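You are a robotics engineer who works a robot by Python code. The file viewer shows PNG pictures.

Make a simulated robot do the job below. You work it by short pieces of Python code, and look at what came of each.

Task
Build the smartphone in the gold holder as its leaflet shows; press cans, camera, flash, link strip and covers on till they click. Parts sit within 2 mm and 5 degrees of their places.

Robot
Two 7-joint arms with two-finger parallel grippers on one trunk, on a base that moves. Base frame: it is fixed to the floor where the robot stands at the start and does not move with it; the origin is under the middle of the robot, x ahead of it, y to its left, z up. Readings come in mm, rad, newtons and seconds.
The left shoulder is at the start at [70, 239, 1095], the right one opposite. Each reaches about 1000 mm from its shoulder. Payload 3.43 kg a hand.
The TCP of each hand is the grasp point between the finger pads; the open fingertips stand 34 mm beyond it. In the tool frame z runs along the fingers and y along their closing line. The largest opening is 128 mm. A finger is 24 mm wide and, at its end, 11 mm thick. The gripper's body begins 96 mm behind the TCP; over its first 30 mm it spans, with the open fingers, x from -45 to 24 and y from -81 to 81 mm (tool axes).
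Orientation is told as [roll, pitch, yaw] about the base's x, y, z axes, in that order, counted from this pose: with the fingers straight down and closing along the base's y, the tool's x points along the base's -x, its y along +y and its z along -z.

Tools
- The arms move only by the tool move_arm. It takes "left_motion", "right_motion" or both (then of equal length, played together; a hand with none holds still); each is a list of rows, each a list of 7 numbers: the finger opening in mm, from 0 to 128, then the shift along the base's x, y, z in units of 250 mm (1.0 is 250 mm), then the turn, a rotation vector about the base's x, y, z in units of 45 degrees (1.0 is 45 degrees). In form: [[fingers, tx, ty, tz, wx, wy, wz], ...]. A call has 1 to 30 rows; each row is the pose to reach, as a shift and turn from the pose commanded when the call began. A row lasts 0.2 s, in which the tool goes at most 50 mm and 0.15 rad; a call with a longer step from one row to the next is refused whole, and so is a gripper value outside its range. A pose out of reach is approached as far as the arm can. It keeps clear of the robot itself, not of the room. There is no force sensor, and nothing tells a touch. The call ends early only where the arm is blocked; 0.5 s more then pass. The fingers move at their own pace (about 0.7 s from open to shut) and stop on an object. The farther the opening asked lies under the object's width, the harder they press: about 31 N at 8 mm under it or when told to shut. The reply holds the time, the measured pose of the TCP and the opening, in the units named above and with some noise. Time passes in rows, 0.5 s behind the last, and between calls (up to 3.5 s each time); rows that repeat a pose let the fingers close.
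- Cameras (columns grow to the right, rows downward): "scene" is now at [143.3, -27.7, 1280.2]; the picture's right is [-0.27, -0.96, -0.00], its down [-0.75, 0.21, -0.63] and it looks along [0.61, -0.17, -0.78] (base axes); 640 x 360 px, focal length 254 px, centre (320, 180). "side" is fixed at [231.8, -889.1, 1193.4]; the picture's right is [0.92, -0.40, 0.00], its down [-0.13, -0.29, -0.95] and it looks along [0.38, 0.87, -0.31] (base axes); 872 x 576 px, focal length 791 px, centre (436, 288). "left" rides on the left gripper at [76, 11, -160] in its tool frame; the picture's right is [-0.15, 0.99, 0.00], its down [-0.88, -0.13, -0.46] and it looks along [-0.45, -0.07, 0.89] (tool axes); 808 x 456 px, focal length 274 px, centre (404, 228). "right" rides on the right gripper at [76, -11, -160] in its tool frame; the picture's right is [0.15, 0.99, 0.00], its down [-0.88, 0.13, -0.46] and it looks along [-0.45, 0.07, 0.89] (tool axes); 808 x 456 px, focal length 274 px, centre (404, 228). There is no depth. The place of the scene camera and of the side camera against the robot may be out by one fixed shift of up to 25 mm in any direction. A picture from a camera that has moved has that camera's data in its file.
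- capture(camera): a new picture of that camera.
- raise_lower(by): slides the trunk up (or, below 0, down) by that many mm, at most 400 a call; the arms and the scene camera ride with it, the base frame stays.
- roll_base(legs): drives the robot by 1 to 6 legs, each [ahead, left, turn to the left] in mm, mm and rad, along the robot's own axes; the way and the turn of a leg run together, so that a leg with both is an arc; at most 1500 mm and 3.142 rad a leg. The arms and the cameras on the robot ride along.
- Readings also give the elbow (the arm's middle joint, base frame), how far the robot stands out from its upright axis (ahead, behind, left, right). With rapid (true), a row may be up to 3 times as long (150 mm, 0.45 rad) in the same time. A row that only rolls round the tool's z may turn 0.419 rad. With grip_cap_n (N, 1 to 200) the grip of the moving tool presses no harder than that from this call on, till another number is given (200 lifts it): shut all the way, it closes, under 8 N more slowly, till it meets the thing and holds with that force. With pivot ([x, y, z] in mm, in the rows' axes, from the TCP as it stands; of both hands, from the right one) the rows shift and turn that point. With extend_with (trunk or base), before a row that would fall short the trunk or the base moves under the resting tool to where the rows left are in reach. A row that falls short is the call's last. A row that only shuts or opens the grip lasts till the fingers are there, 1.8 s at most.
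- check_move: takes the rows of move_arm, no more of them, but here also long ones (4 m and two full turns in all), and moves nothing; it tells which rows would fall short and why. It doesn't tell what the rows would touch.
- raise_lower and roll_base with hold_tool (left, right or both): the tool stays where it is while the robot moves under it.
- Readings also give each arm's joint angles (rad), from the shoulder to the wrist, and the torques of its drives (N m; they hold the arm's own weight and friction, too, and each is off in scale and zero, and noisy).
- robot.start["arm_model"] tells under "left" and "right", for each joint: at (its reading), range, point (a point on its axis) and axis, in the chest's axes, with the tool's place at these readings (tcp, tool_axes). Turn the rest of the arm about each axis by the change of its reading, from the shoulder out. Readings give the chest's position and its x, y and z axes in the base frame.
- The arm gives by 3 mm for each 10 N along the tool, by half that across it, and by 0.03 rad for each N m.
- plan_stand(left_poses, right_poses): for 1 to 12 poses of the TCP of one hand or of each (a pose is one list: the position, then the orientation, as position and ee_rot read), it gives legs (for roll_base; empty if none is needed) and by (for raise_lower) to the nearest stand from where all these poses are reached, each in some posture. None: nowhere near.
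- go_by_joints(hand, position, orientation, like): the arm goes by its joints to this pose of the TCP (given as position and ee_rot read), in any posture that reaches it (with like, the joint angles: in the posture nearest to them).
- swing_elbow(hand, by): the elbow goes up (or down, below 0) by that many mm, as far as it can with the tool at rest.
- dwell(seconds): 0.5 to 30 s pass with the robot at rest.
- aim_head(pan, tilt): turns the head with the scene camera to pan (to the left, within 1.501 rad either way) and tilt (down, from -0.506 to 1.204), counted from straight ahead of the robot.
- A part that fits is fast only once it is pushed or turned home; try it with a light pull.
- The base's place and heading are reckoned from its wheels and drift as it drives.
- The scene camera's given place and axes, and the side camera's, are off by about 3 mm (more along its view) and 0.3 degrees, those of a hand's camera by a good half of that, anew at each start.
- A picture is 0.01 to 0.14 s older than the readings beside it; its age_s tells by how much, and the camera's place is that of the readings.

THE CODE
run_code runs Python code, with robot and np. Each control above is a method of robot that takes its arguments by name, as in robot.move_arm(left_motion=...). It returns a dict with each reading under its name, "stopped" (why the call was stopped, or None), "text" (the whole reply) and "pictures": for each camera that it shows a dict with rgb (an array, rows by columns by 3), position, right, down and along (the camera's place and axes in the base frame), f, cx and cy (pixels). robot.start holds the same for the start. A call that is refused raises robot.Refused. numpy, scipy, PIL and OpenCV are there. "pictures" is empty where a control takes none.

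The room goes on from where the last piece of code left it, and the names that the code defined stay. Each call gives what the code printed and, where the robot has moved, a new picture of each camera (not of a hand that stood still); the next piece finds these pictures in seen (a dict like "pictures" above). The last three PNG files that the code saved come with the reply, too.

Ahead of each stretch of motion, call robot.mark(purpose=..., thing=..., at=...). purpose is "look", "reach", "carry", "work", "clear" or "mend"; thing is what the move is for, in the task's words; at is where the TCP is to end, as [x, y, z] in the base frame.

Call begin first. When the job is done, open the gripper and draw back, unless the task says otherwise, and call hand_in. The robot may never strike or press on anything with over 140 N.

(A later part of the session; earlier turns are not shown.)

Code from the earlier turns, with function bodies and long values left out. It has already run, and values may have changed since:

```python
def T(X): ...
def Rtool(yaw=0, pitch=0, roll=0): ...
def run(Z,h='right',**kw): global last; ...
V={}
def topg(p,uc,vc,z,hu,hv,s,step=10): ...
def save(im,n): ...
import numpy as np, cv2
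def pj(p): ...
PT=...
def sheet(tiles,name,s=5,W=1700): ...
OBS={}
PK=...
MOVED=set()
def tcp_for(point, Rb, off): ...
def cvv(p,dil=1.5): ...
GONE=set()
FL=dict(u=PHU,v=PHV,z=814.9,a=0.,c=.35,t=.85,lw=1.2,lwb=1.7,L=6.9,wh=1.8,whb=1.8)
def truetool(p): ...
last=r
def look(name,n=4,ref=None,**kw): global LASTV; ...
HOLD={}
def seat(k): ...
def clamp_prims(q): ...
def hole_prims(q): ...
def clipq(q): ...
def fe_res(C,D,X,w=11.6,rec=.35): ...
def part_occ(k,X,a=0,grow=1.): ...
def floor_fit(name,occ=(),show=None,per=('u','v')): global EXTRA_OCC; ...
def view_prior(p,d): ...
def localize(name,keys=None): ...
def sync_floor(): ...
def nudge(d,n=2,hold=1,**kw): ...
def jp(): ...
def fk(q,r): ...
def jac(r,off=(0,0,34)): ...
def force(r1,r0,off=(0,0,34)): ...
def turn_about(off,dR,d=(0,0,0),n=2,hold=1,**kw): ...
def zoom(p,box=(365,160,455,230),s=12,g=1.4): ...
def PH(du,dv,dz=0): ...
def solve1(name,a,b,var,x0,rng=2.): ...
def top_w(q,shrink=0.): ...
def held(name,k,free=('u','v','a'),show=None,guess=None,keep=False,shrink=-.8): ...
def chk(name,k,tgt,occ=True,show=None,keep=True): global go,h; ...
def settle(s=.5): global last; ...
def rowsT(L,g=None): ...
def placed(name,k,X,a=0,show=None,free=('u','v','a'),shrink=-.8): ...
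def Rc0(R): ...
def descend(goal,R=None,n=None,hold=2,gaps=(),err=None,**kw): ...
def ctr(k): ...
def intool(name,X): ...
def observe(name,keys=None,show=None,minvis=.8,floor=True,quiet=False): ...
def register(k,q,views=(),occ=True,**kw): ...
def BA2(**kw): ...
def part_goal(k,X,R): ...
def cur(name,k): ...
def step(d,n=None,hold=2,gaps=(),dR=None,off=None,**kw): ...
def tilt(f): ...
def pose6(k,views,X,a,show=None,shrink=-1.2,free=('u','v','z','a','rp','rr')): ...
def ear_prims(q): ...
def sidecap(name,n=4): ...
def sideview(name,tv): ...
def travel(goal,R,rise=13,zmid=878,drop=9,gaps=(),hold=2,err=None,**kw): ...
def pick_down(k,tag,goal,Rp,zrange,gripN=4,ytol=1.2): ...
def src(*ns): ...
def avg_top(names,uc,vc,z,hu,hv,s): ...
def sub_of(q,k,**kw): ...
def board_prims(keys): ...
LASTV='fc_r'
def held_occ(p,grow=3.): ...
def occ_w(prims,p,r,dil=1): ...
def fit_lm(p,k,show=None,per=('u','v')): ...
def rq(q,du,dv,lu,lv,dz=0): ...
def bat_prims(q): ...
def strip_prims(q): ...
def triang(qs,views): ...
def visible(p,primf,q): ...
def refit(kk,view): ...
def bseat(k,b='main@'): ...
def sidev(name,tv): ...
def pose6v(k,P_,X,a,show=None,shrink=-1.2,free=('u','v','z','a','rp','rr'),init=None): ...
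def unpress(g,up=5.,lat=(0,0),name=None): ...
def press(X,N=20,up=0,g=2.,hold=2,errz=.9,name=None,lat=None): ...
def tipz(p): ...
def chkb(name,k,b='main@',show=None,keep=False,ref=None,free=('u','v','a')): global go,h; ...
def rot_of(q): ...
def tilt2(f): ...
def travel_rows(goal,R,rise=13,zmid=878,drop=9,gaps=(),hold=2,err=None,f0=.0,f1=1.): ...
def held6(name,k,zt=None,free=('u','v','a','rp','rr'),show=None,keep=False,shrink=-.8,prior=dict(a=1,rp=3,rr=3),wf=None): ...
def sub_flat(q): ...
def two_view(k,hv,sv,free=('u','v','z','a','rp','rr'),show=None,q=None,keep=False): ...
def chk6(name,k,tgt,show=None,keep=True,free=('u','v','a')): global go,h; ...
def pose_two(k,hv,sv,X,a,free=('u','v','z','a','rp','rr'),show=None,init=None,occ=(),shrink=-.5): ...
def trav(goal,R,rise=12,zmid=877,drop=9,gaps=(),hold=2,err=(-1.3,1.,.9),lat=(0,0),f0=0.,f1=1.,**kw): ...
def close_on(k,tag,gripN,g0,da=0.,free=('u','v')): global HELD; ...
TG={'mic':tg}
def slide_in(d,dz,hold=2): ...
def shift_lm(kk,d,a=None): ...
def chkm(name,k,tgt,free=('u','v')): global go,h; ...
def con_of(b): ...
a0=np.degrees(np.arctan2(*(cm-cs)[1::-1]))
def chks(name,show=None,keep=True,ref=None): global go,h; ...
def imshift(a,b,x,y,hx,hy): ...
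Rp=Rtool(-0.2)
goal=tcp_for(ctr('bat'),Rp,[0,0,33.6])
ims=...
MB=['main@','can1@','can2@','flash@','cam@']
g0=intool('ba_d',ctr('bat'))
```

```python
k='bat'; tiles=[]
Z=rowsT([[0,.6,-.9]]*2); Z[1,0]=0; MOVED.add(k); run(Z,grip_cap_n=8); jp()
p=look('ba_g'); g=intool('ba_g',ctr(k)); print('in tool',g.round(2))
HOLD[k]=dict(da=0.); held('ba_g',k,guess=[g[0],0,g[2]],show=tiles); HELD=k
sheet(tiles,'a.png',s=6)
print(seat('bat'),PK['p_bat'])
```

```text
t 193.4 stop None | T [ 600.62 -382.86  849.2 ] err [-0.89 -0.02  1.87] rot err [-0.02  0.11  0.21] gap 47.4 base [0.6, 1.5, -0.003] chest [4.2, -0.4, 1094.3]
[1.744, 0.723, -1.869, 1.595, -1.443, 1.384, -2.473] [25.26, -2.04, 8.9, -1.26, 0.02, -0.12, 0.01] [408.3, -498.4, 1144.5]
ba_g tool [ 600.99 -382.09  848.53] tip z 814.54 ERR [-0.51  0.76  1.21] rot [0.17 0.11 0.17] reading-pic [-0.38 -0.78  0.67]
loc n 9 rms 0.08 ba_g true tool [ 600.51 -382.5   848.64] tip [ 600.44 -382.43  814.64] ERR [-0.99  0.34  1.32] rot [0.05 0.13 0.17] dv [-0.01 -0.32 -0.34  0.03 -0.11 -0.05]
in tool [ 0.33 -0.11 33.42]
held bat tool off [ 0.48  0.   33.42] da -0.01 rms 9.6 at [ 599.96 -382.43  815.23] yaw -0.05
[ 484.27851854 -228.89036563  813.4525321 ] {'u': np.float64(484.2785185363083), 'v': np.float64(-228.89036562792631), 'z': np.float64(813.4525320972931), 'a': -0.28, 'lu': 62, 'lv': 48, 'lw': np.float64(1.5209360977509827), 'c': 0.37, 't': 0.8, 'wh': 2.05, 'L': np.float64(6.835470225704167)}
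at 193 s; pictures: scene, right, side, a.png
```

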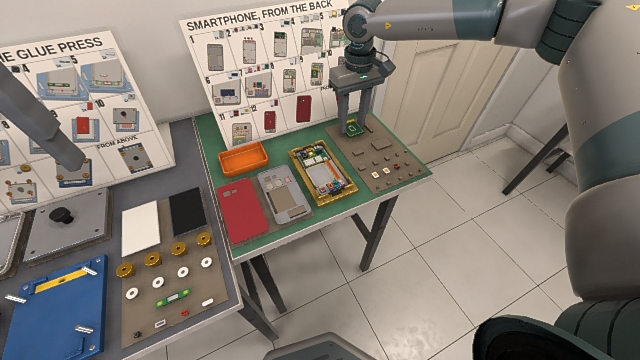

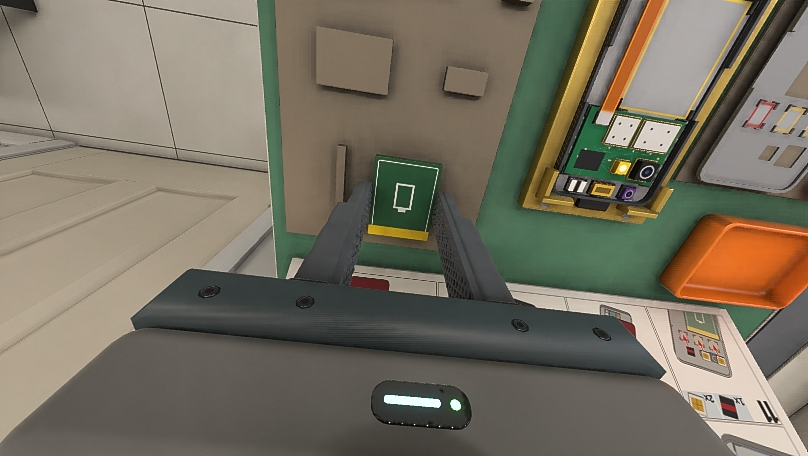

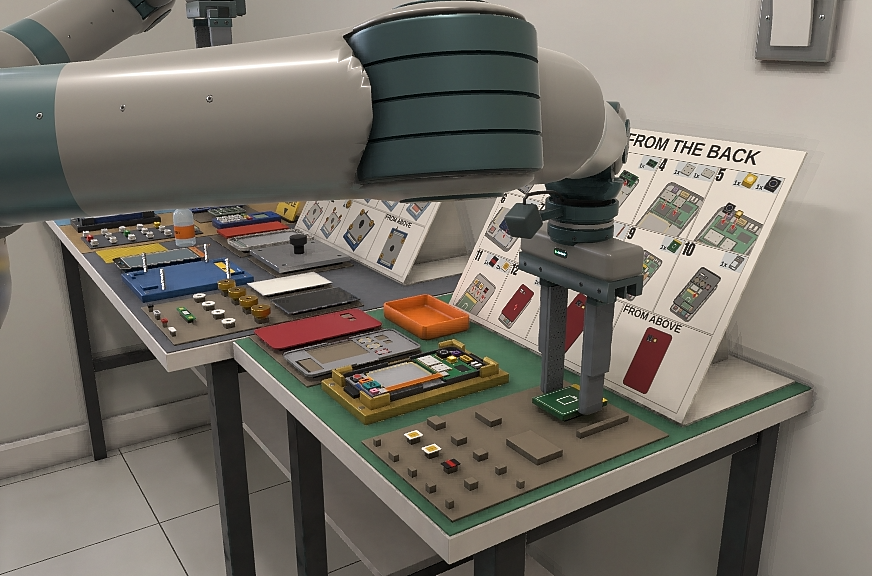

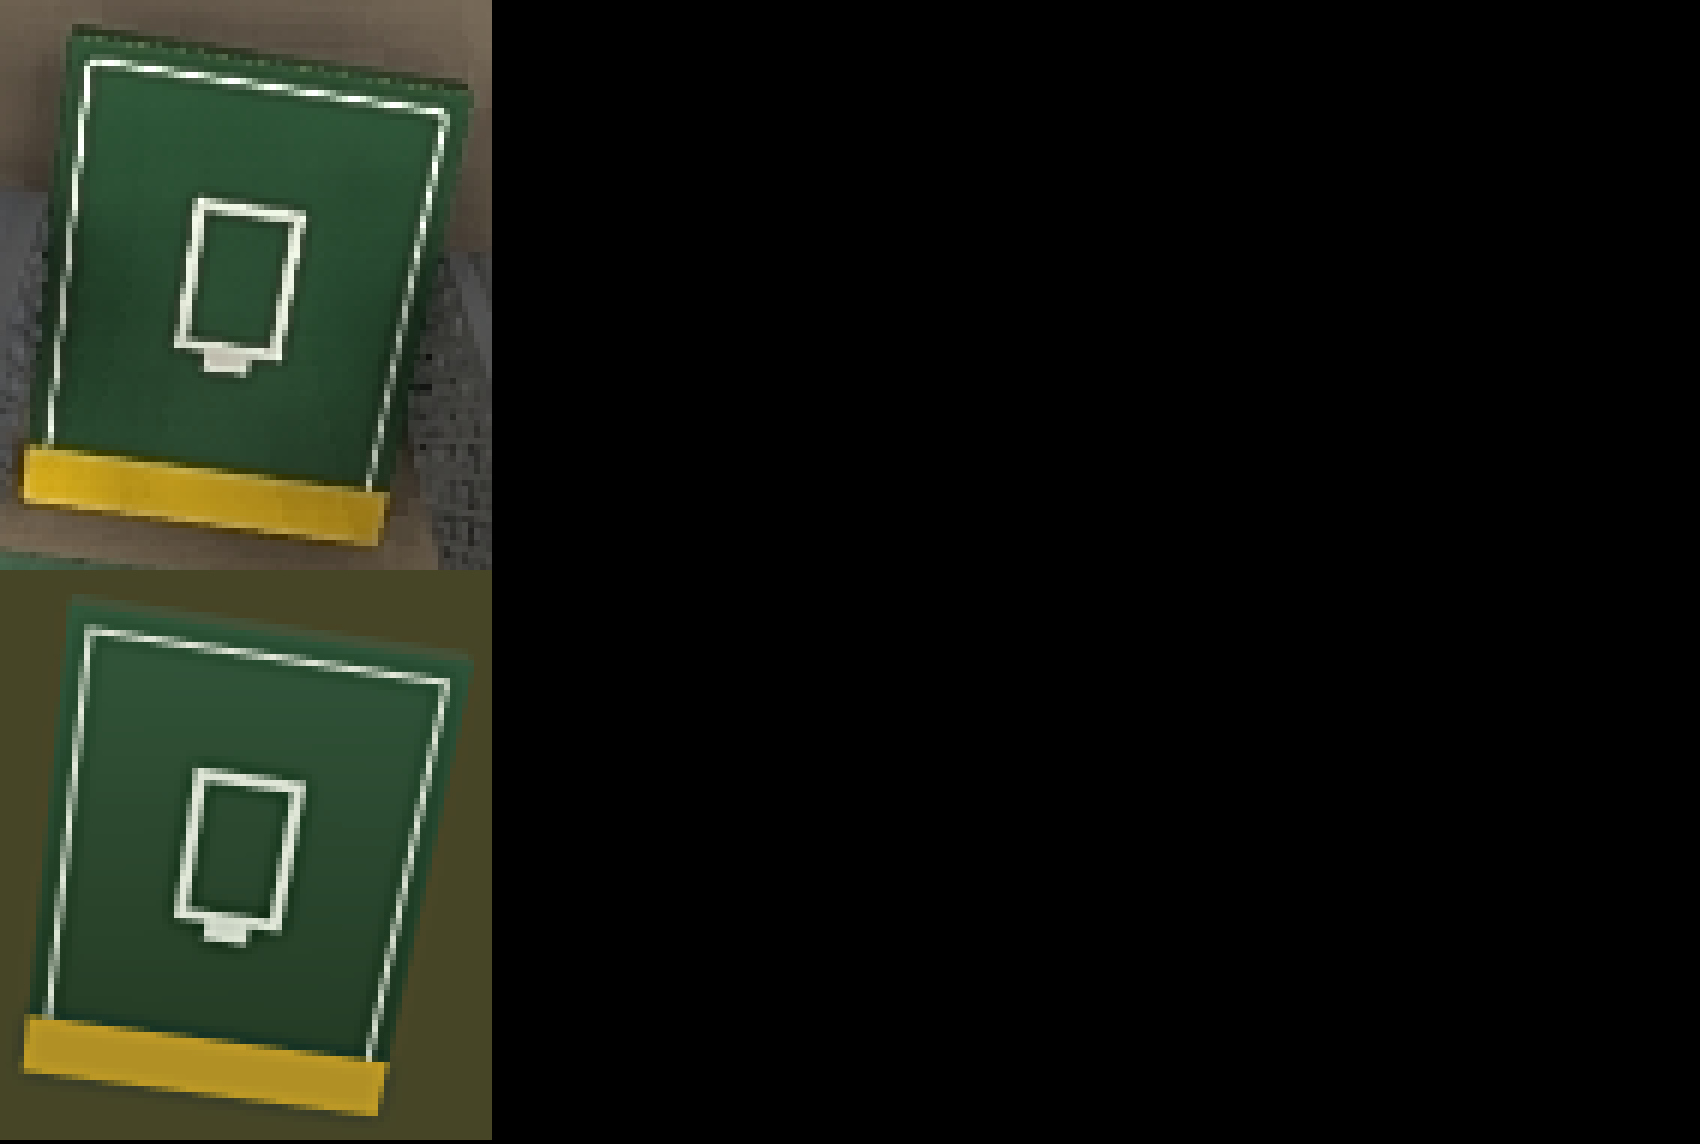

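```python
tg=seat('bat')+[0,0,5.7]; Rq=Rtool(-0.28-HOLD[k]['da']); goal=part_goal(k,tg+[0,0,4.0],Rq)
robot.mark(purpose='carry',thing='battery',at=part_goal(k,tg+[0,0,1],Rq).tolist())
trav(goal,Rq,rise=14,zmid=880,drop=10,err=(-1.5,1.3,.8))
GONE.add('p_bat'); GONE.add('p_strip')
tiles=[]; p=look('ba_p1',ref='st_u2'); h=held('ba_p1',k,keep=True,show=tiles); go=tg-h['X']; print('go',go.round(2),'tip %.2f'%tipz(p)); REF=last
sidecap('side34')
save(np.vstack([cv2.resize(V['side34']['rgb'][335:425,325:515].astype(np.uint8),None,fx=7,fy=7,interpolation=cv2.INTER_CUBIC)]),'b.png')
save(topg(cvv(p),484,-229,813.5,45,38,10,10).astype(np.uint8),'a.png')
```

```text
rows 11
t 195.7 stop None | T [ 484.96 -229.5   856.2 ] err [-1.29  0.7   0.43] rot err [-0.08  0.11  0.28] gap 47.4 base [0.6, 1.5, -0.003] chest [4.0, 0.0, 1094.7]
ba_p1 tool [ 484.55 -228.42  855.95] tip z 821.95 ERR [-1.71  1.77  0.18] rot [0.06 0.16 0.15] reading-pic [ 0.42 -1.07  0.25]
loc n 14 rms 0.12 ba_p1 true tool [ 485.15 -229.25  856.42] tip [ 485.07 -229.21  822.42] ERR [-1.1   0.95  0.65] rot [-0.01  0.14  0.22] dv [-0.8   0.61 -0.2  -0.01 -0.03 -0.09]
held bat tool off [ 0.46  0.01 33.42] da 0.01 rms 8.9 at [ 484.59 -229.21  823.  ] yaw -0.06
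go [-0.32  0.32 -3.85] tip 8.97
at 196 s; pictures: scene, right, side, b.png, a.png
```

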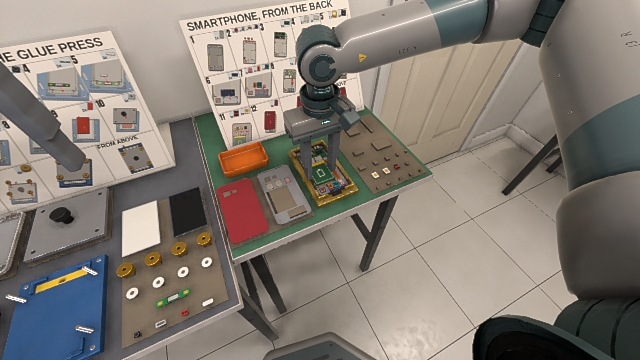

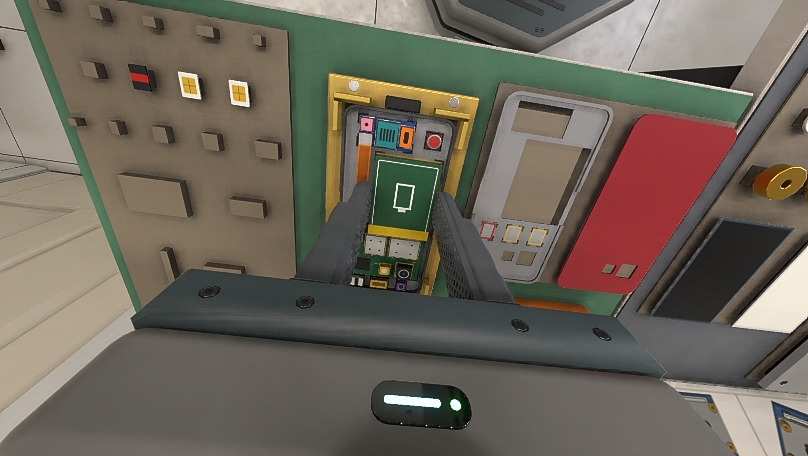

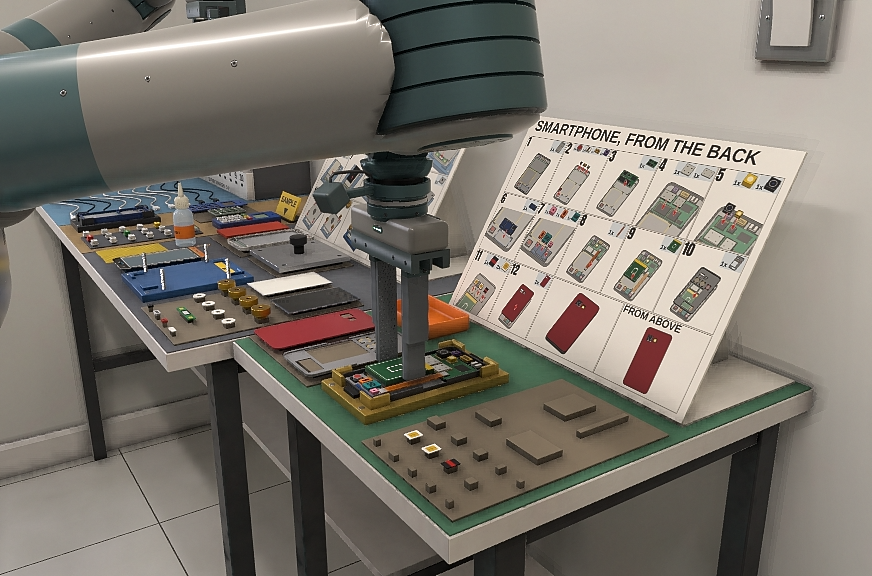

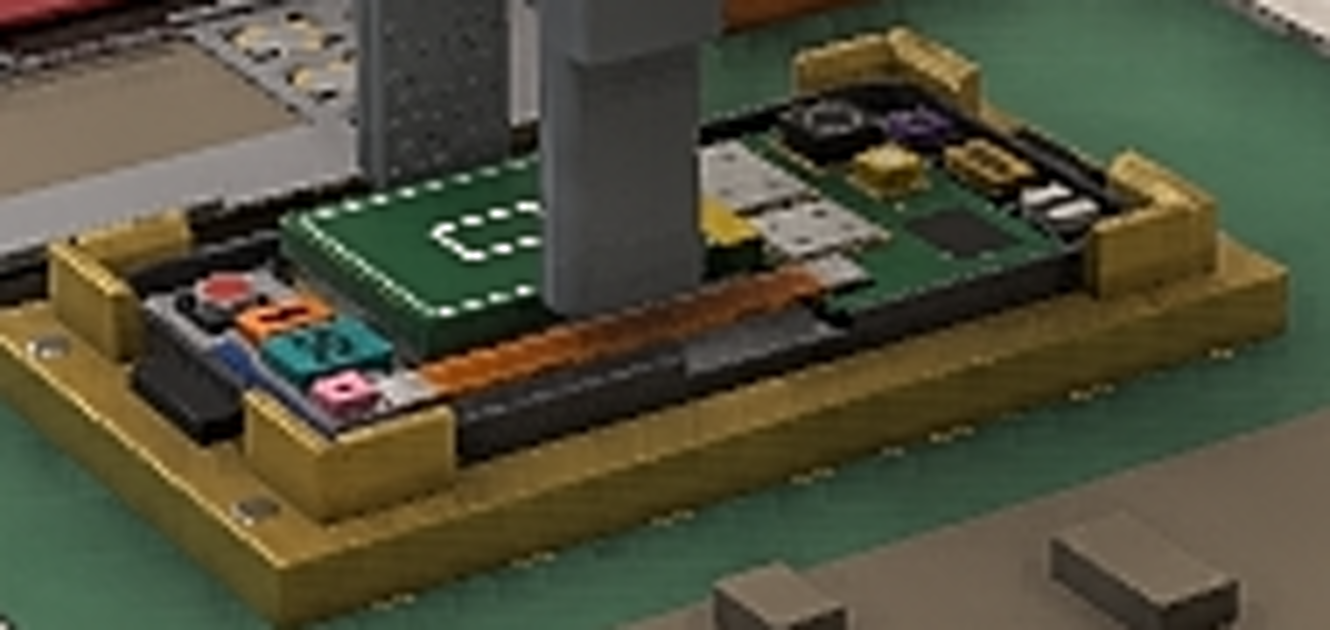

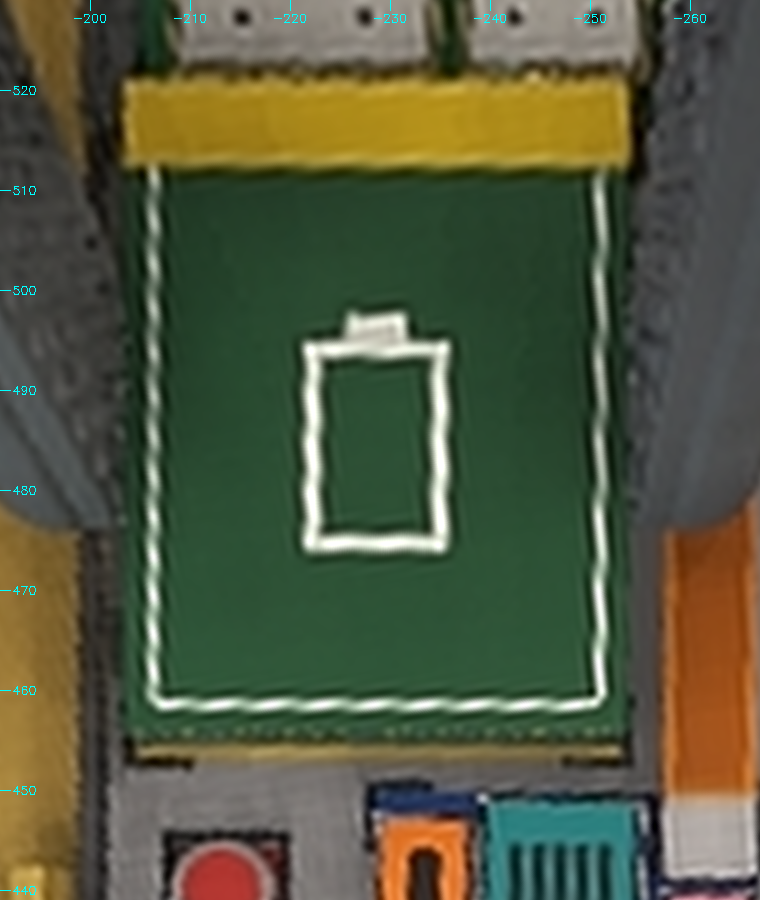

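```python
step([-.3,.3,-2.6],n=2)
p=look('ba_p2'); h=held('ba_p2',k,keep=True); go=tg-h['X']; print('go',go.round(2),'tip %.2f'%tipz(p),'F',force(last,REF)[0].round(1))
save(topg(cvv(p),484,-229,813.5,45,38,10,10).astype(np.uint8),'a.png')
```

```text
step [-0.3  0.3 -2.6]
t 196.6 stop None | T [ 484.55 -229.53  853.  ] err [-1.4   0.37 -0.17] rot err [-0.08  0.23  0.28] gap 47.4 base [0.6, 1.5, -0.003] chest [4.1, 0.0, 1094.7]
ba_p2 tool [ 483.61 -228.61  853.07] tip z 819.07 ERR [-2.35  1.29 -0.1 ] rot [-0.09  0.28  0.24] reading-pic [ 0.94 -0.92 -0.07]
loc n 14 rms 0.11 ba_p2 true tool [ 484.83 -229.06  853.58] tip [ 484.75 -229.02  819.58] ERR [-1.12  0.83  0.42] rot [-0.01  0.13  0.22] dv [-0.77  0.78  0.05 -0.15  0.04  0.04]
held bat tool off [ 0.46  0.01 33.42] da 0.01 rms 9.0 at [ 484.28 -229.02  820.17] yaw -0.06
go [ 0.    0.13 -1.02] tip 6.13 F [ 0.  -0.5 -0.4]
at 197 s; pictures: scene, side, a.png
```

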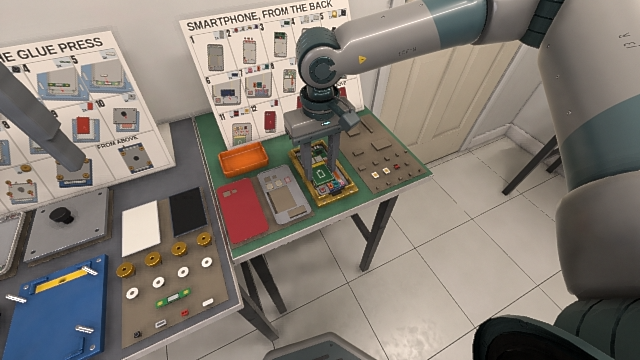

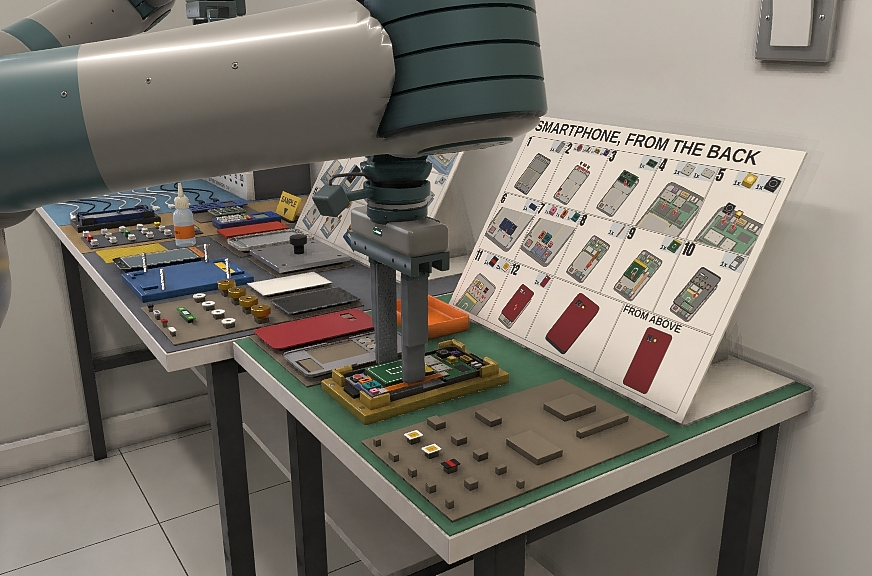

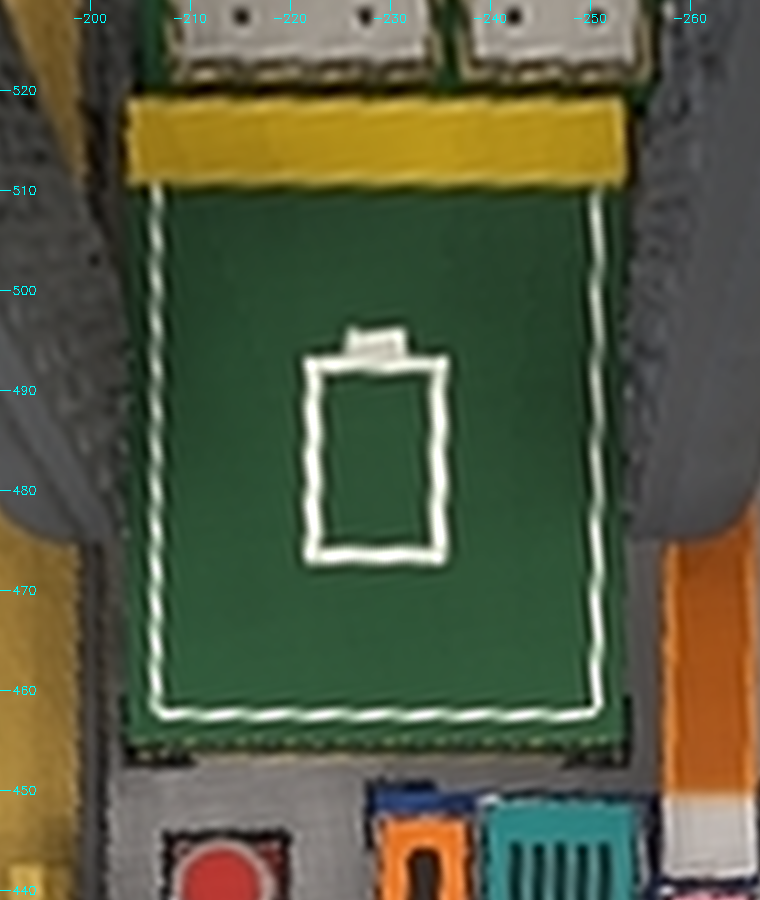

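```python
robot.mark(purpose='clear',thing='battery',at=(truetool(V[LASTV])[0]+[0,0,5]).tolist())
run(rowsT([[0,0,0],[0,0,1.5],[0,0,5]],g=53.)); HELD=None
p=look('ba_r'); sidecap('side35'); tiles=[]
q=pose6v('bat',[cvv(p,dil=1),sidev('side35','ba_r')],tg,-.28,show=tiles); print(q['z']-FL['z'])
save(np.vstack([cv2.resize(V['side35']['rgb'][300:425,250:515].astype(np.uint8),None,fx=6,fy=6,interpolation=cv2.INTER_CUBIC)]),'b.png')
save(topg(cvv(p),480,-90,810.5,90,100,8,10).astype(np.uint8),'a.png')
```

```text
t 198.2 stop None | T [ 484.53 -228.51  858.7 ] err [-1.43  1.39  0.53] rot err [-0.31 -0.17  0.34] gap 52.4 base [0.6, 1.5, -0.003] chest [4.0, 0.0, 1094.3]
ba_r tool [ 485.21 -228.43  859.3 ] tip z 825.30 ERR [-0.75  1.46  1.13] rot [-0.22 -0.14  0.17] reading-pic [-0.68 -0.08 -0.6 ]
loc n 14 rms 0.13 ba_r true tool [ 484.85 -229.16  858.99] tip [ 484.96 -229.25  824.99] ERR [-1.11  0.73  0.82] rot [-0.22 -0.19  0.24] dv [-0.75 -0.69  0.06 -0.04  0.03 -0.06]
bat off [-0.14 -0.12  0.01] yaw 0.3 pitch 0.1 roll 0.1 rms 9.07
5.707194512528986
at 198 s; pictures: scene, right, side, b.png, a.png
```

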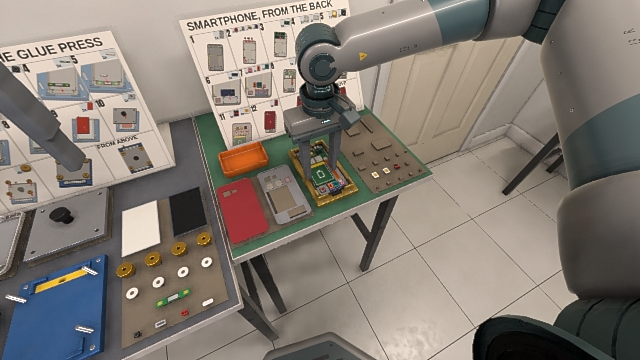

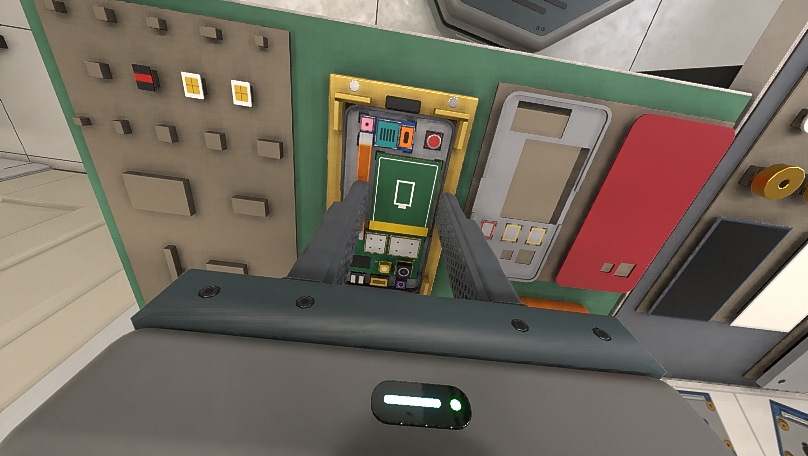

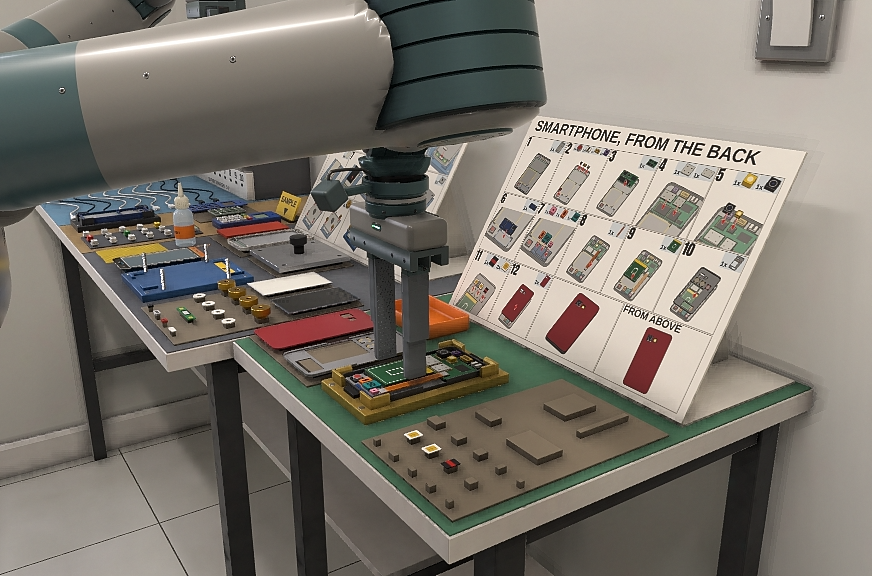

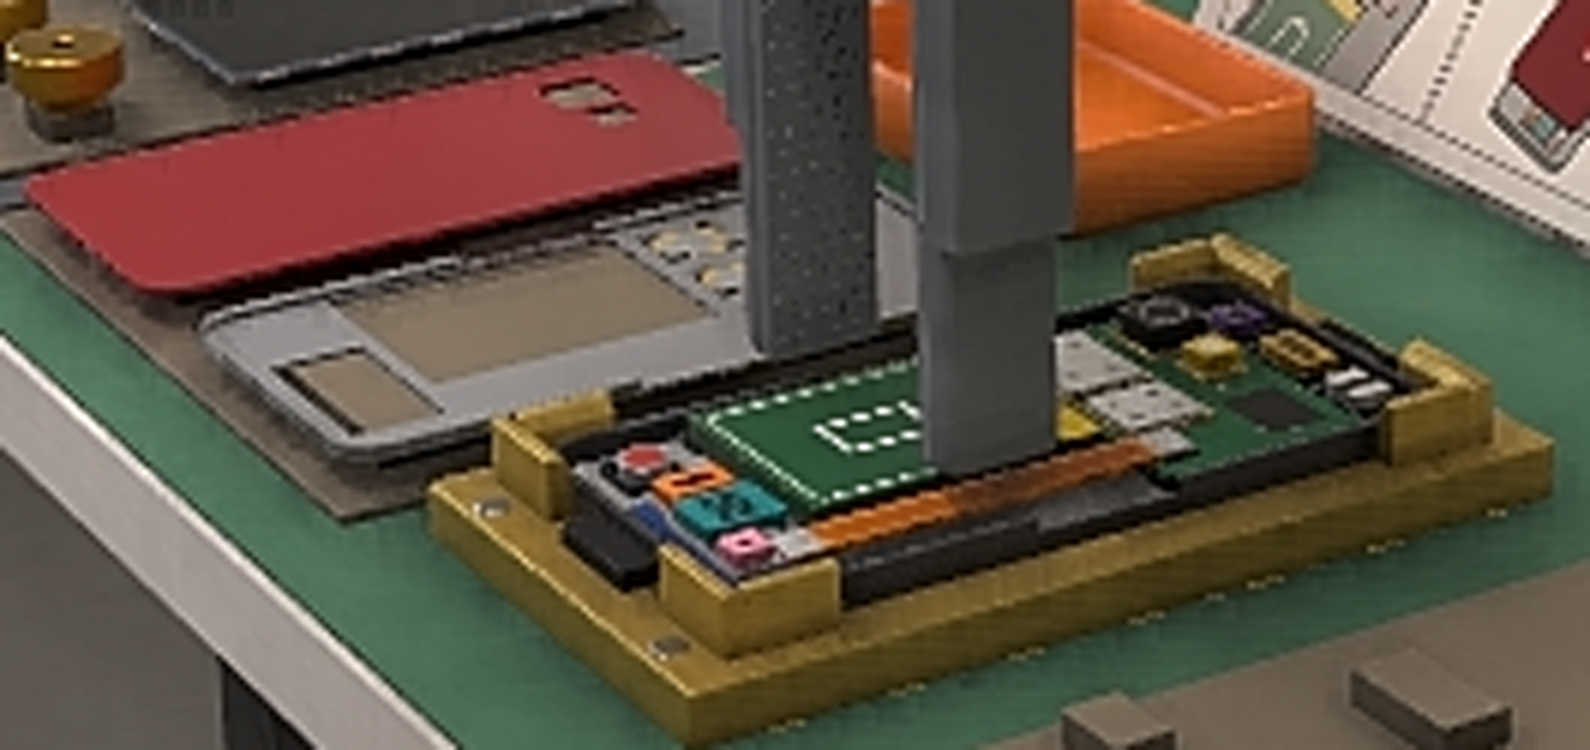

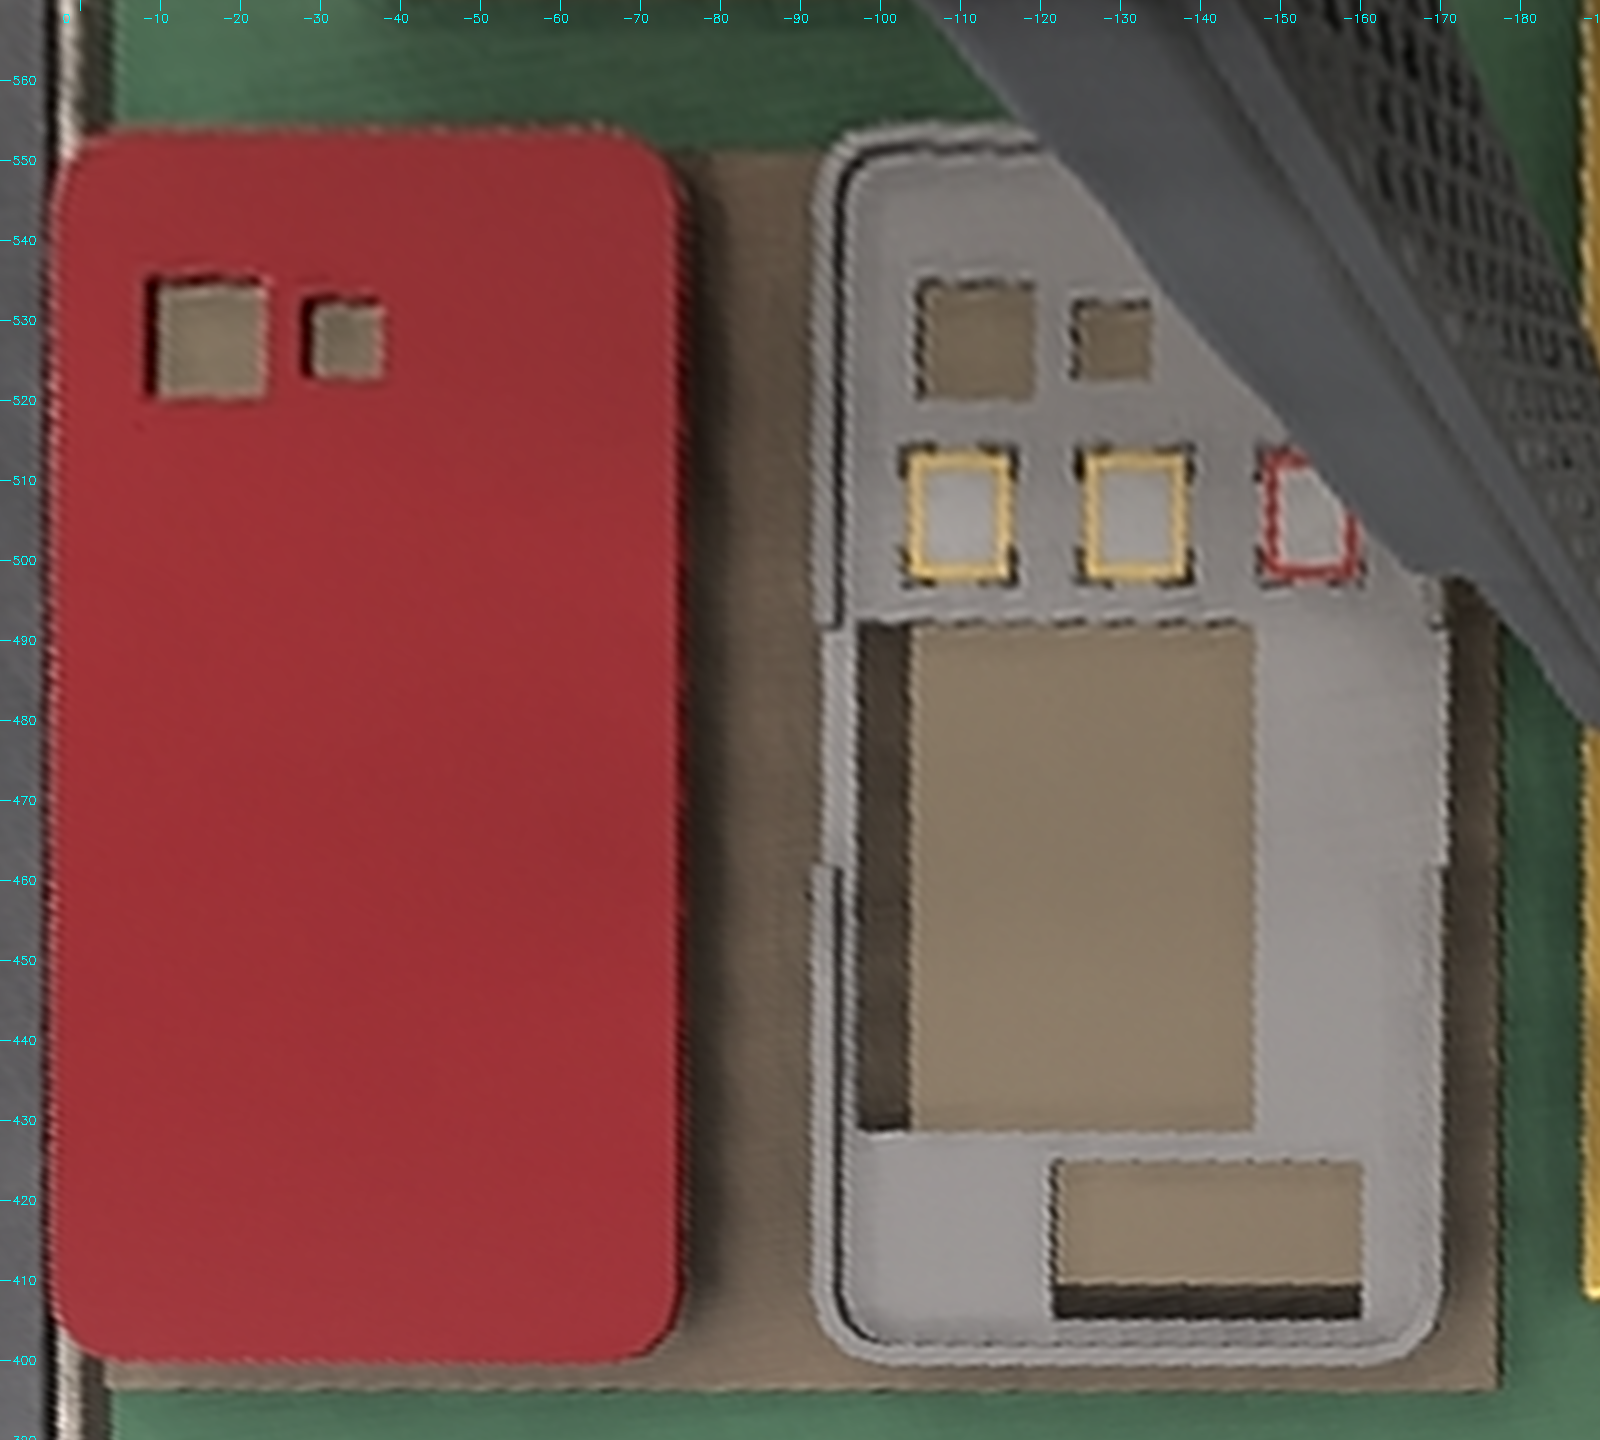

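```python
register('bat',q,views=['ba_r'],minvis=.5)
im=np.mean([V[n]['rgb'].astype(np.float32) for n in ['side26','side30','side33','side24','side25']],0)
save(np.clip(cv2.resize(im[303:392,250:430],None,fx=9.5,fy=9.5,interpolation=cv2.INTER_LANCZOS4)*1.3,0,255).astype(np.uint8),'a.png')
# leaflet steps 10-12 from the hand views / side
save(np.clip(cv2.resize(im[240:340,455:735],None,fx=6,fy=6,interpolation=cv2.INTER_LANCZOS4)*1.1,0,255).astype(np.uint8),'b.png')
for n in ['ph0','mb_p1','sb_p1','st_p1','st_u2','c2_p1','ca_p1','sb_h','ba_d','st_h','mo_p1','se_p1','fc_p1','ea_p1','c1_p1','fl_p1']:
    p=cvv(V[n]); print(n,T(p['position']).round(0),pj(p)(np.array([[400,-171,810.5],[554,-171,810.5],[554,-93,810.5],[400,-93,810.5]])).round(0).tolist())
```

```text
{'bat@': (0.01, 0.0)}
ph0 [ 456. -250. 1034.] [[535.0, 14.0], [474.0, 223.0], [555.0, 234.0], [646.0, 35.0]]
mb_p1 [ 464. -250. 1018.] [[550.0, -10.0], [479.0, 222.0], [567.0, 234.0], [671.0, 14.0]]
sb_p1 [ 380. -258. 1020.] [[518.0, 140.0], [467.0, 300.0], [543.0, 309.0], [618.0, 155.0]]
st_p1 [ 408. -273. 1018.] [[551.0, 99.0], [488.0, 278.0], [567.0, 287.0], [657.0, 117.0]]
st_u2 [ 407. -272. 1017.] [[550.0, 101.0], [487.0, 279.0], [566.0, 289.0], [656.0, 118.0]]
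c2_p1 [ 519. -146. 1016.] [[225.0, 100.0], [447.0, 135.0], [476.0, -2.0], [205.0, -54.0]]
ca_p1 [ 541. -142. 1020.] [[198.0, 101.0], [416.0, 135.0], [438.0, 2.0], [171.0, -49.0]]
sb_h [ 364. -370.  969.] [[771.0, 100.0], [583.0, 257.0], [656.0, 268.0], [889.0, 126.0]]
ba_d [ 524. -395. 1009.] [[884.0, -116.0], [692.0, 181.0], [785.0, 195.0], [1014.0, -83.0]]
st_h [ 524. -444. 1009.] [[961.0, -93.0], [748.0, 190.0], [836.0, 203.0], [1083.0, -62.0]]
mo_p1 [ 374. -189. 1019.] [[441.0, 114.0], [491.0, 278.0], [576.0, 253.0], [554.0, 67.0]]
se_p1 [ 483. -270. 1018.] [[599.0, -50.0], [512.0, 204.0], [603.0, 216.0], [726.0, -24.0]]
fc_p1 [ 486. -229. 1017.] [[530.0, -70.0], [463.0, 195.0], [557.0, 208.0], [663.0, -43.0]]
ea_p1 [ 483. -248. 1017.] [[565.0, -60.0], [487.0, 200.0], [579.0, 212.0], [696.0, -33.0]]
c1_p1 [ 519. -170. 1017.] [[222.0, 61.0], [456.0, 97.0], [487.0, -58.0], [198.0, -113.0]]
fl_p1 [ 542. -163. 1018.] [[188.0, 69.0], [420.0, 105.0], [442.0, -46.0], [156.0, -100.0]]
at 198 s; pictures: a.png, b.png
```

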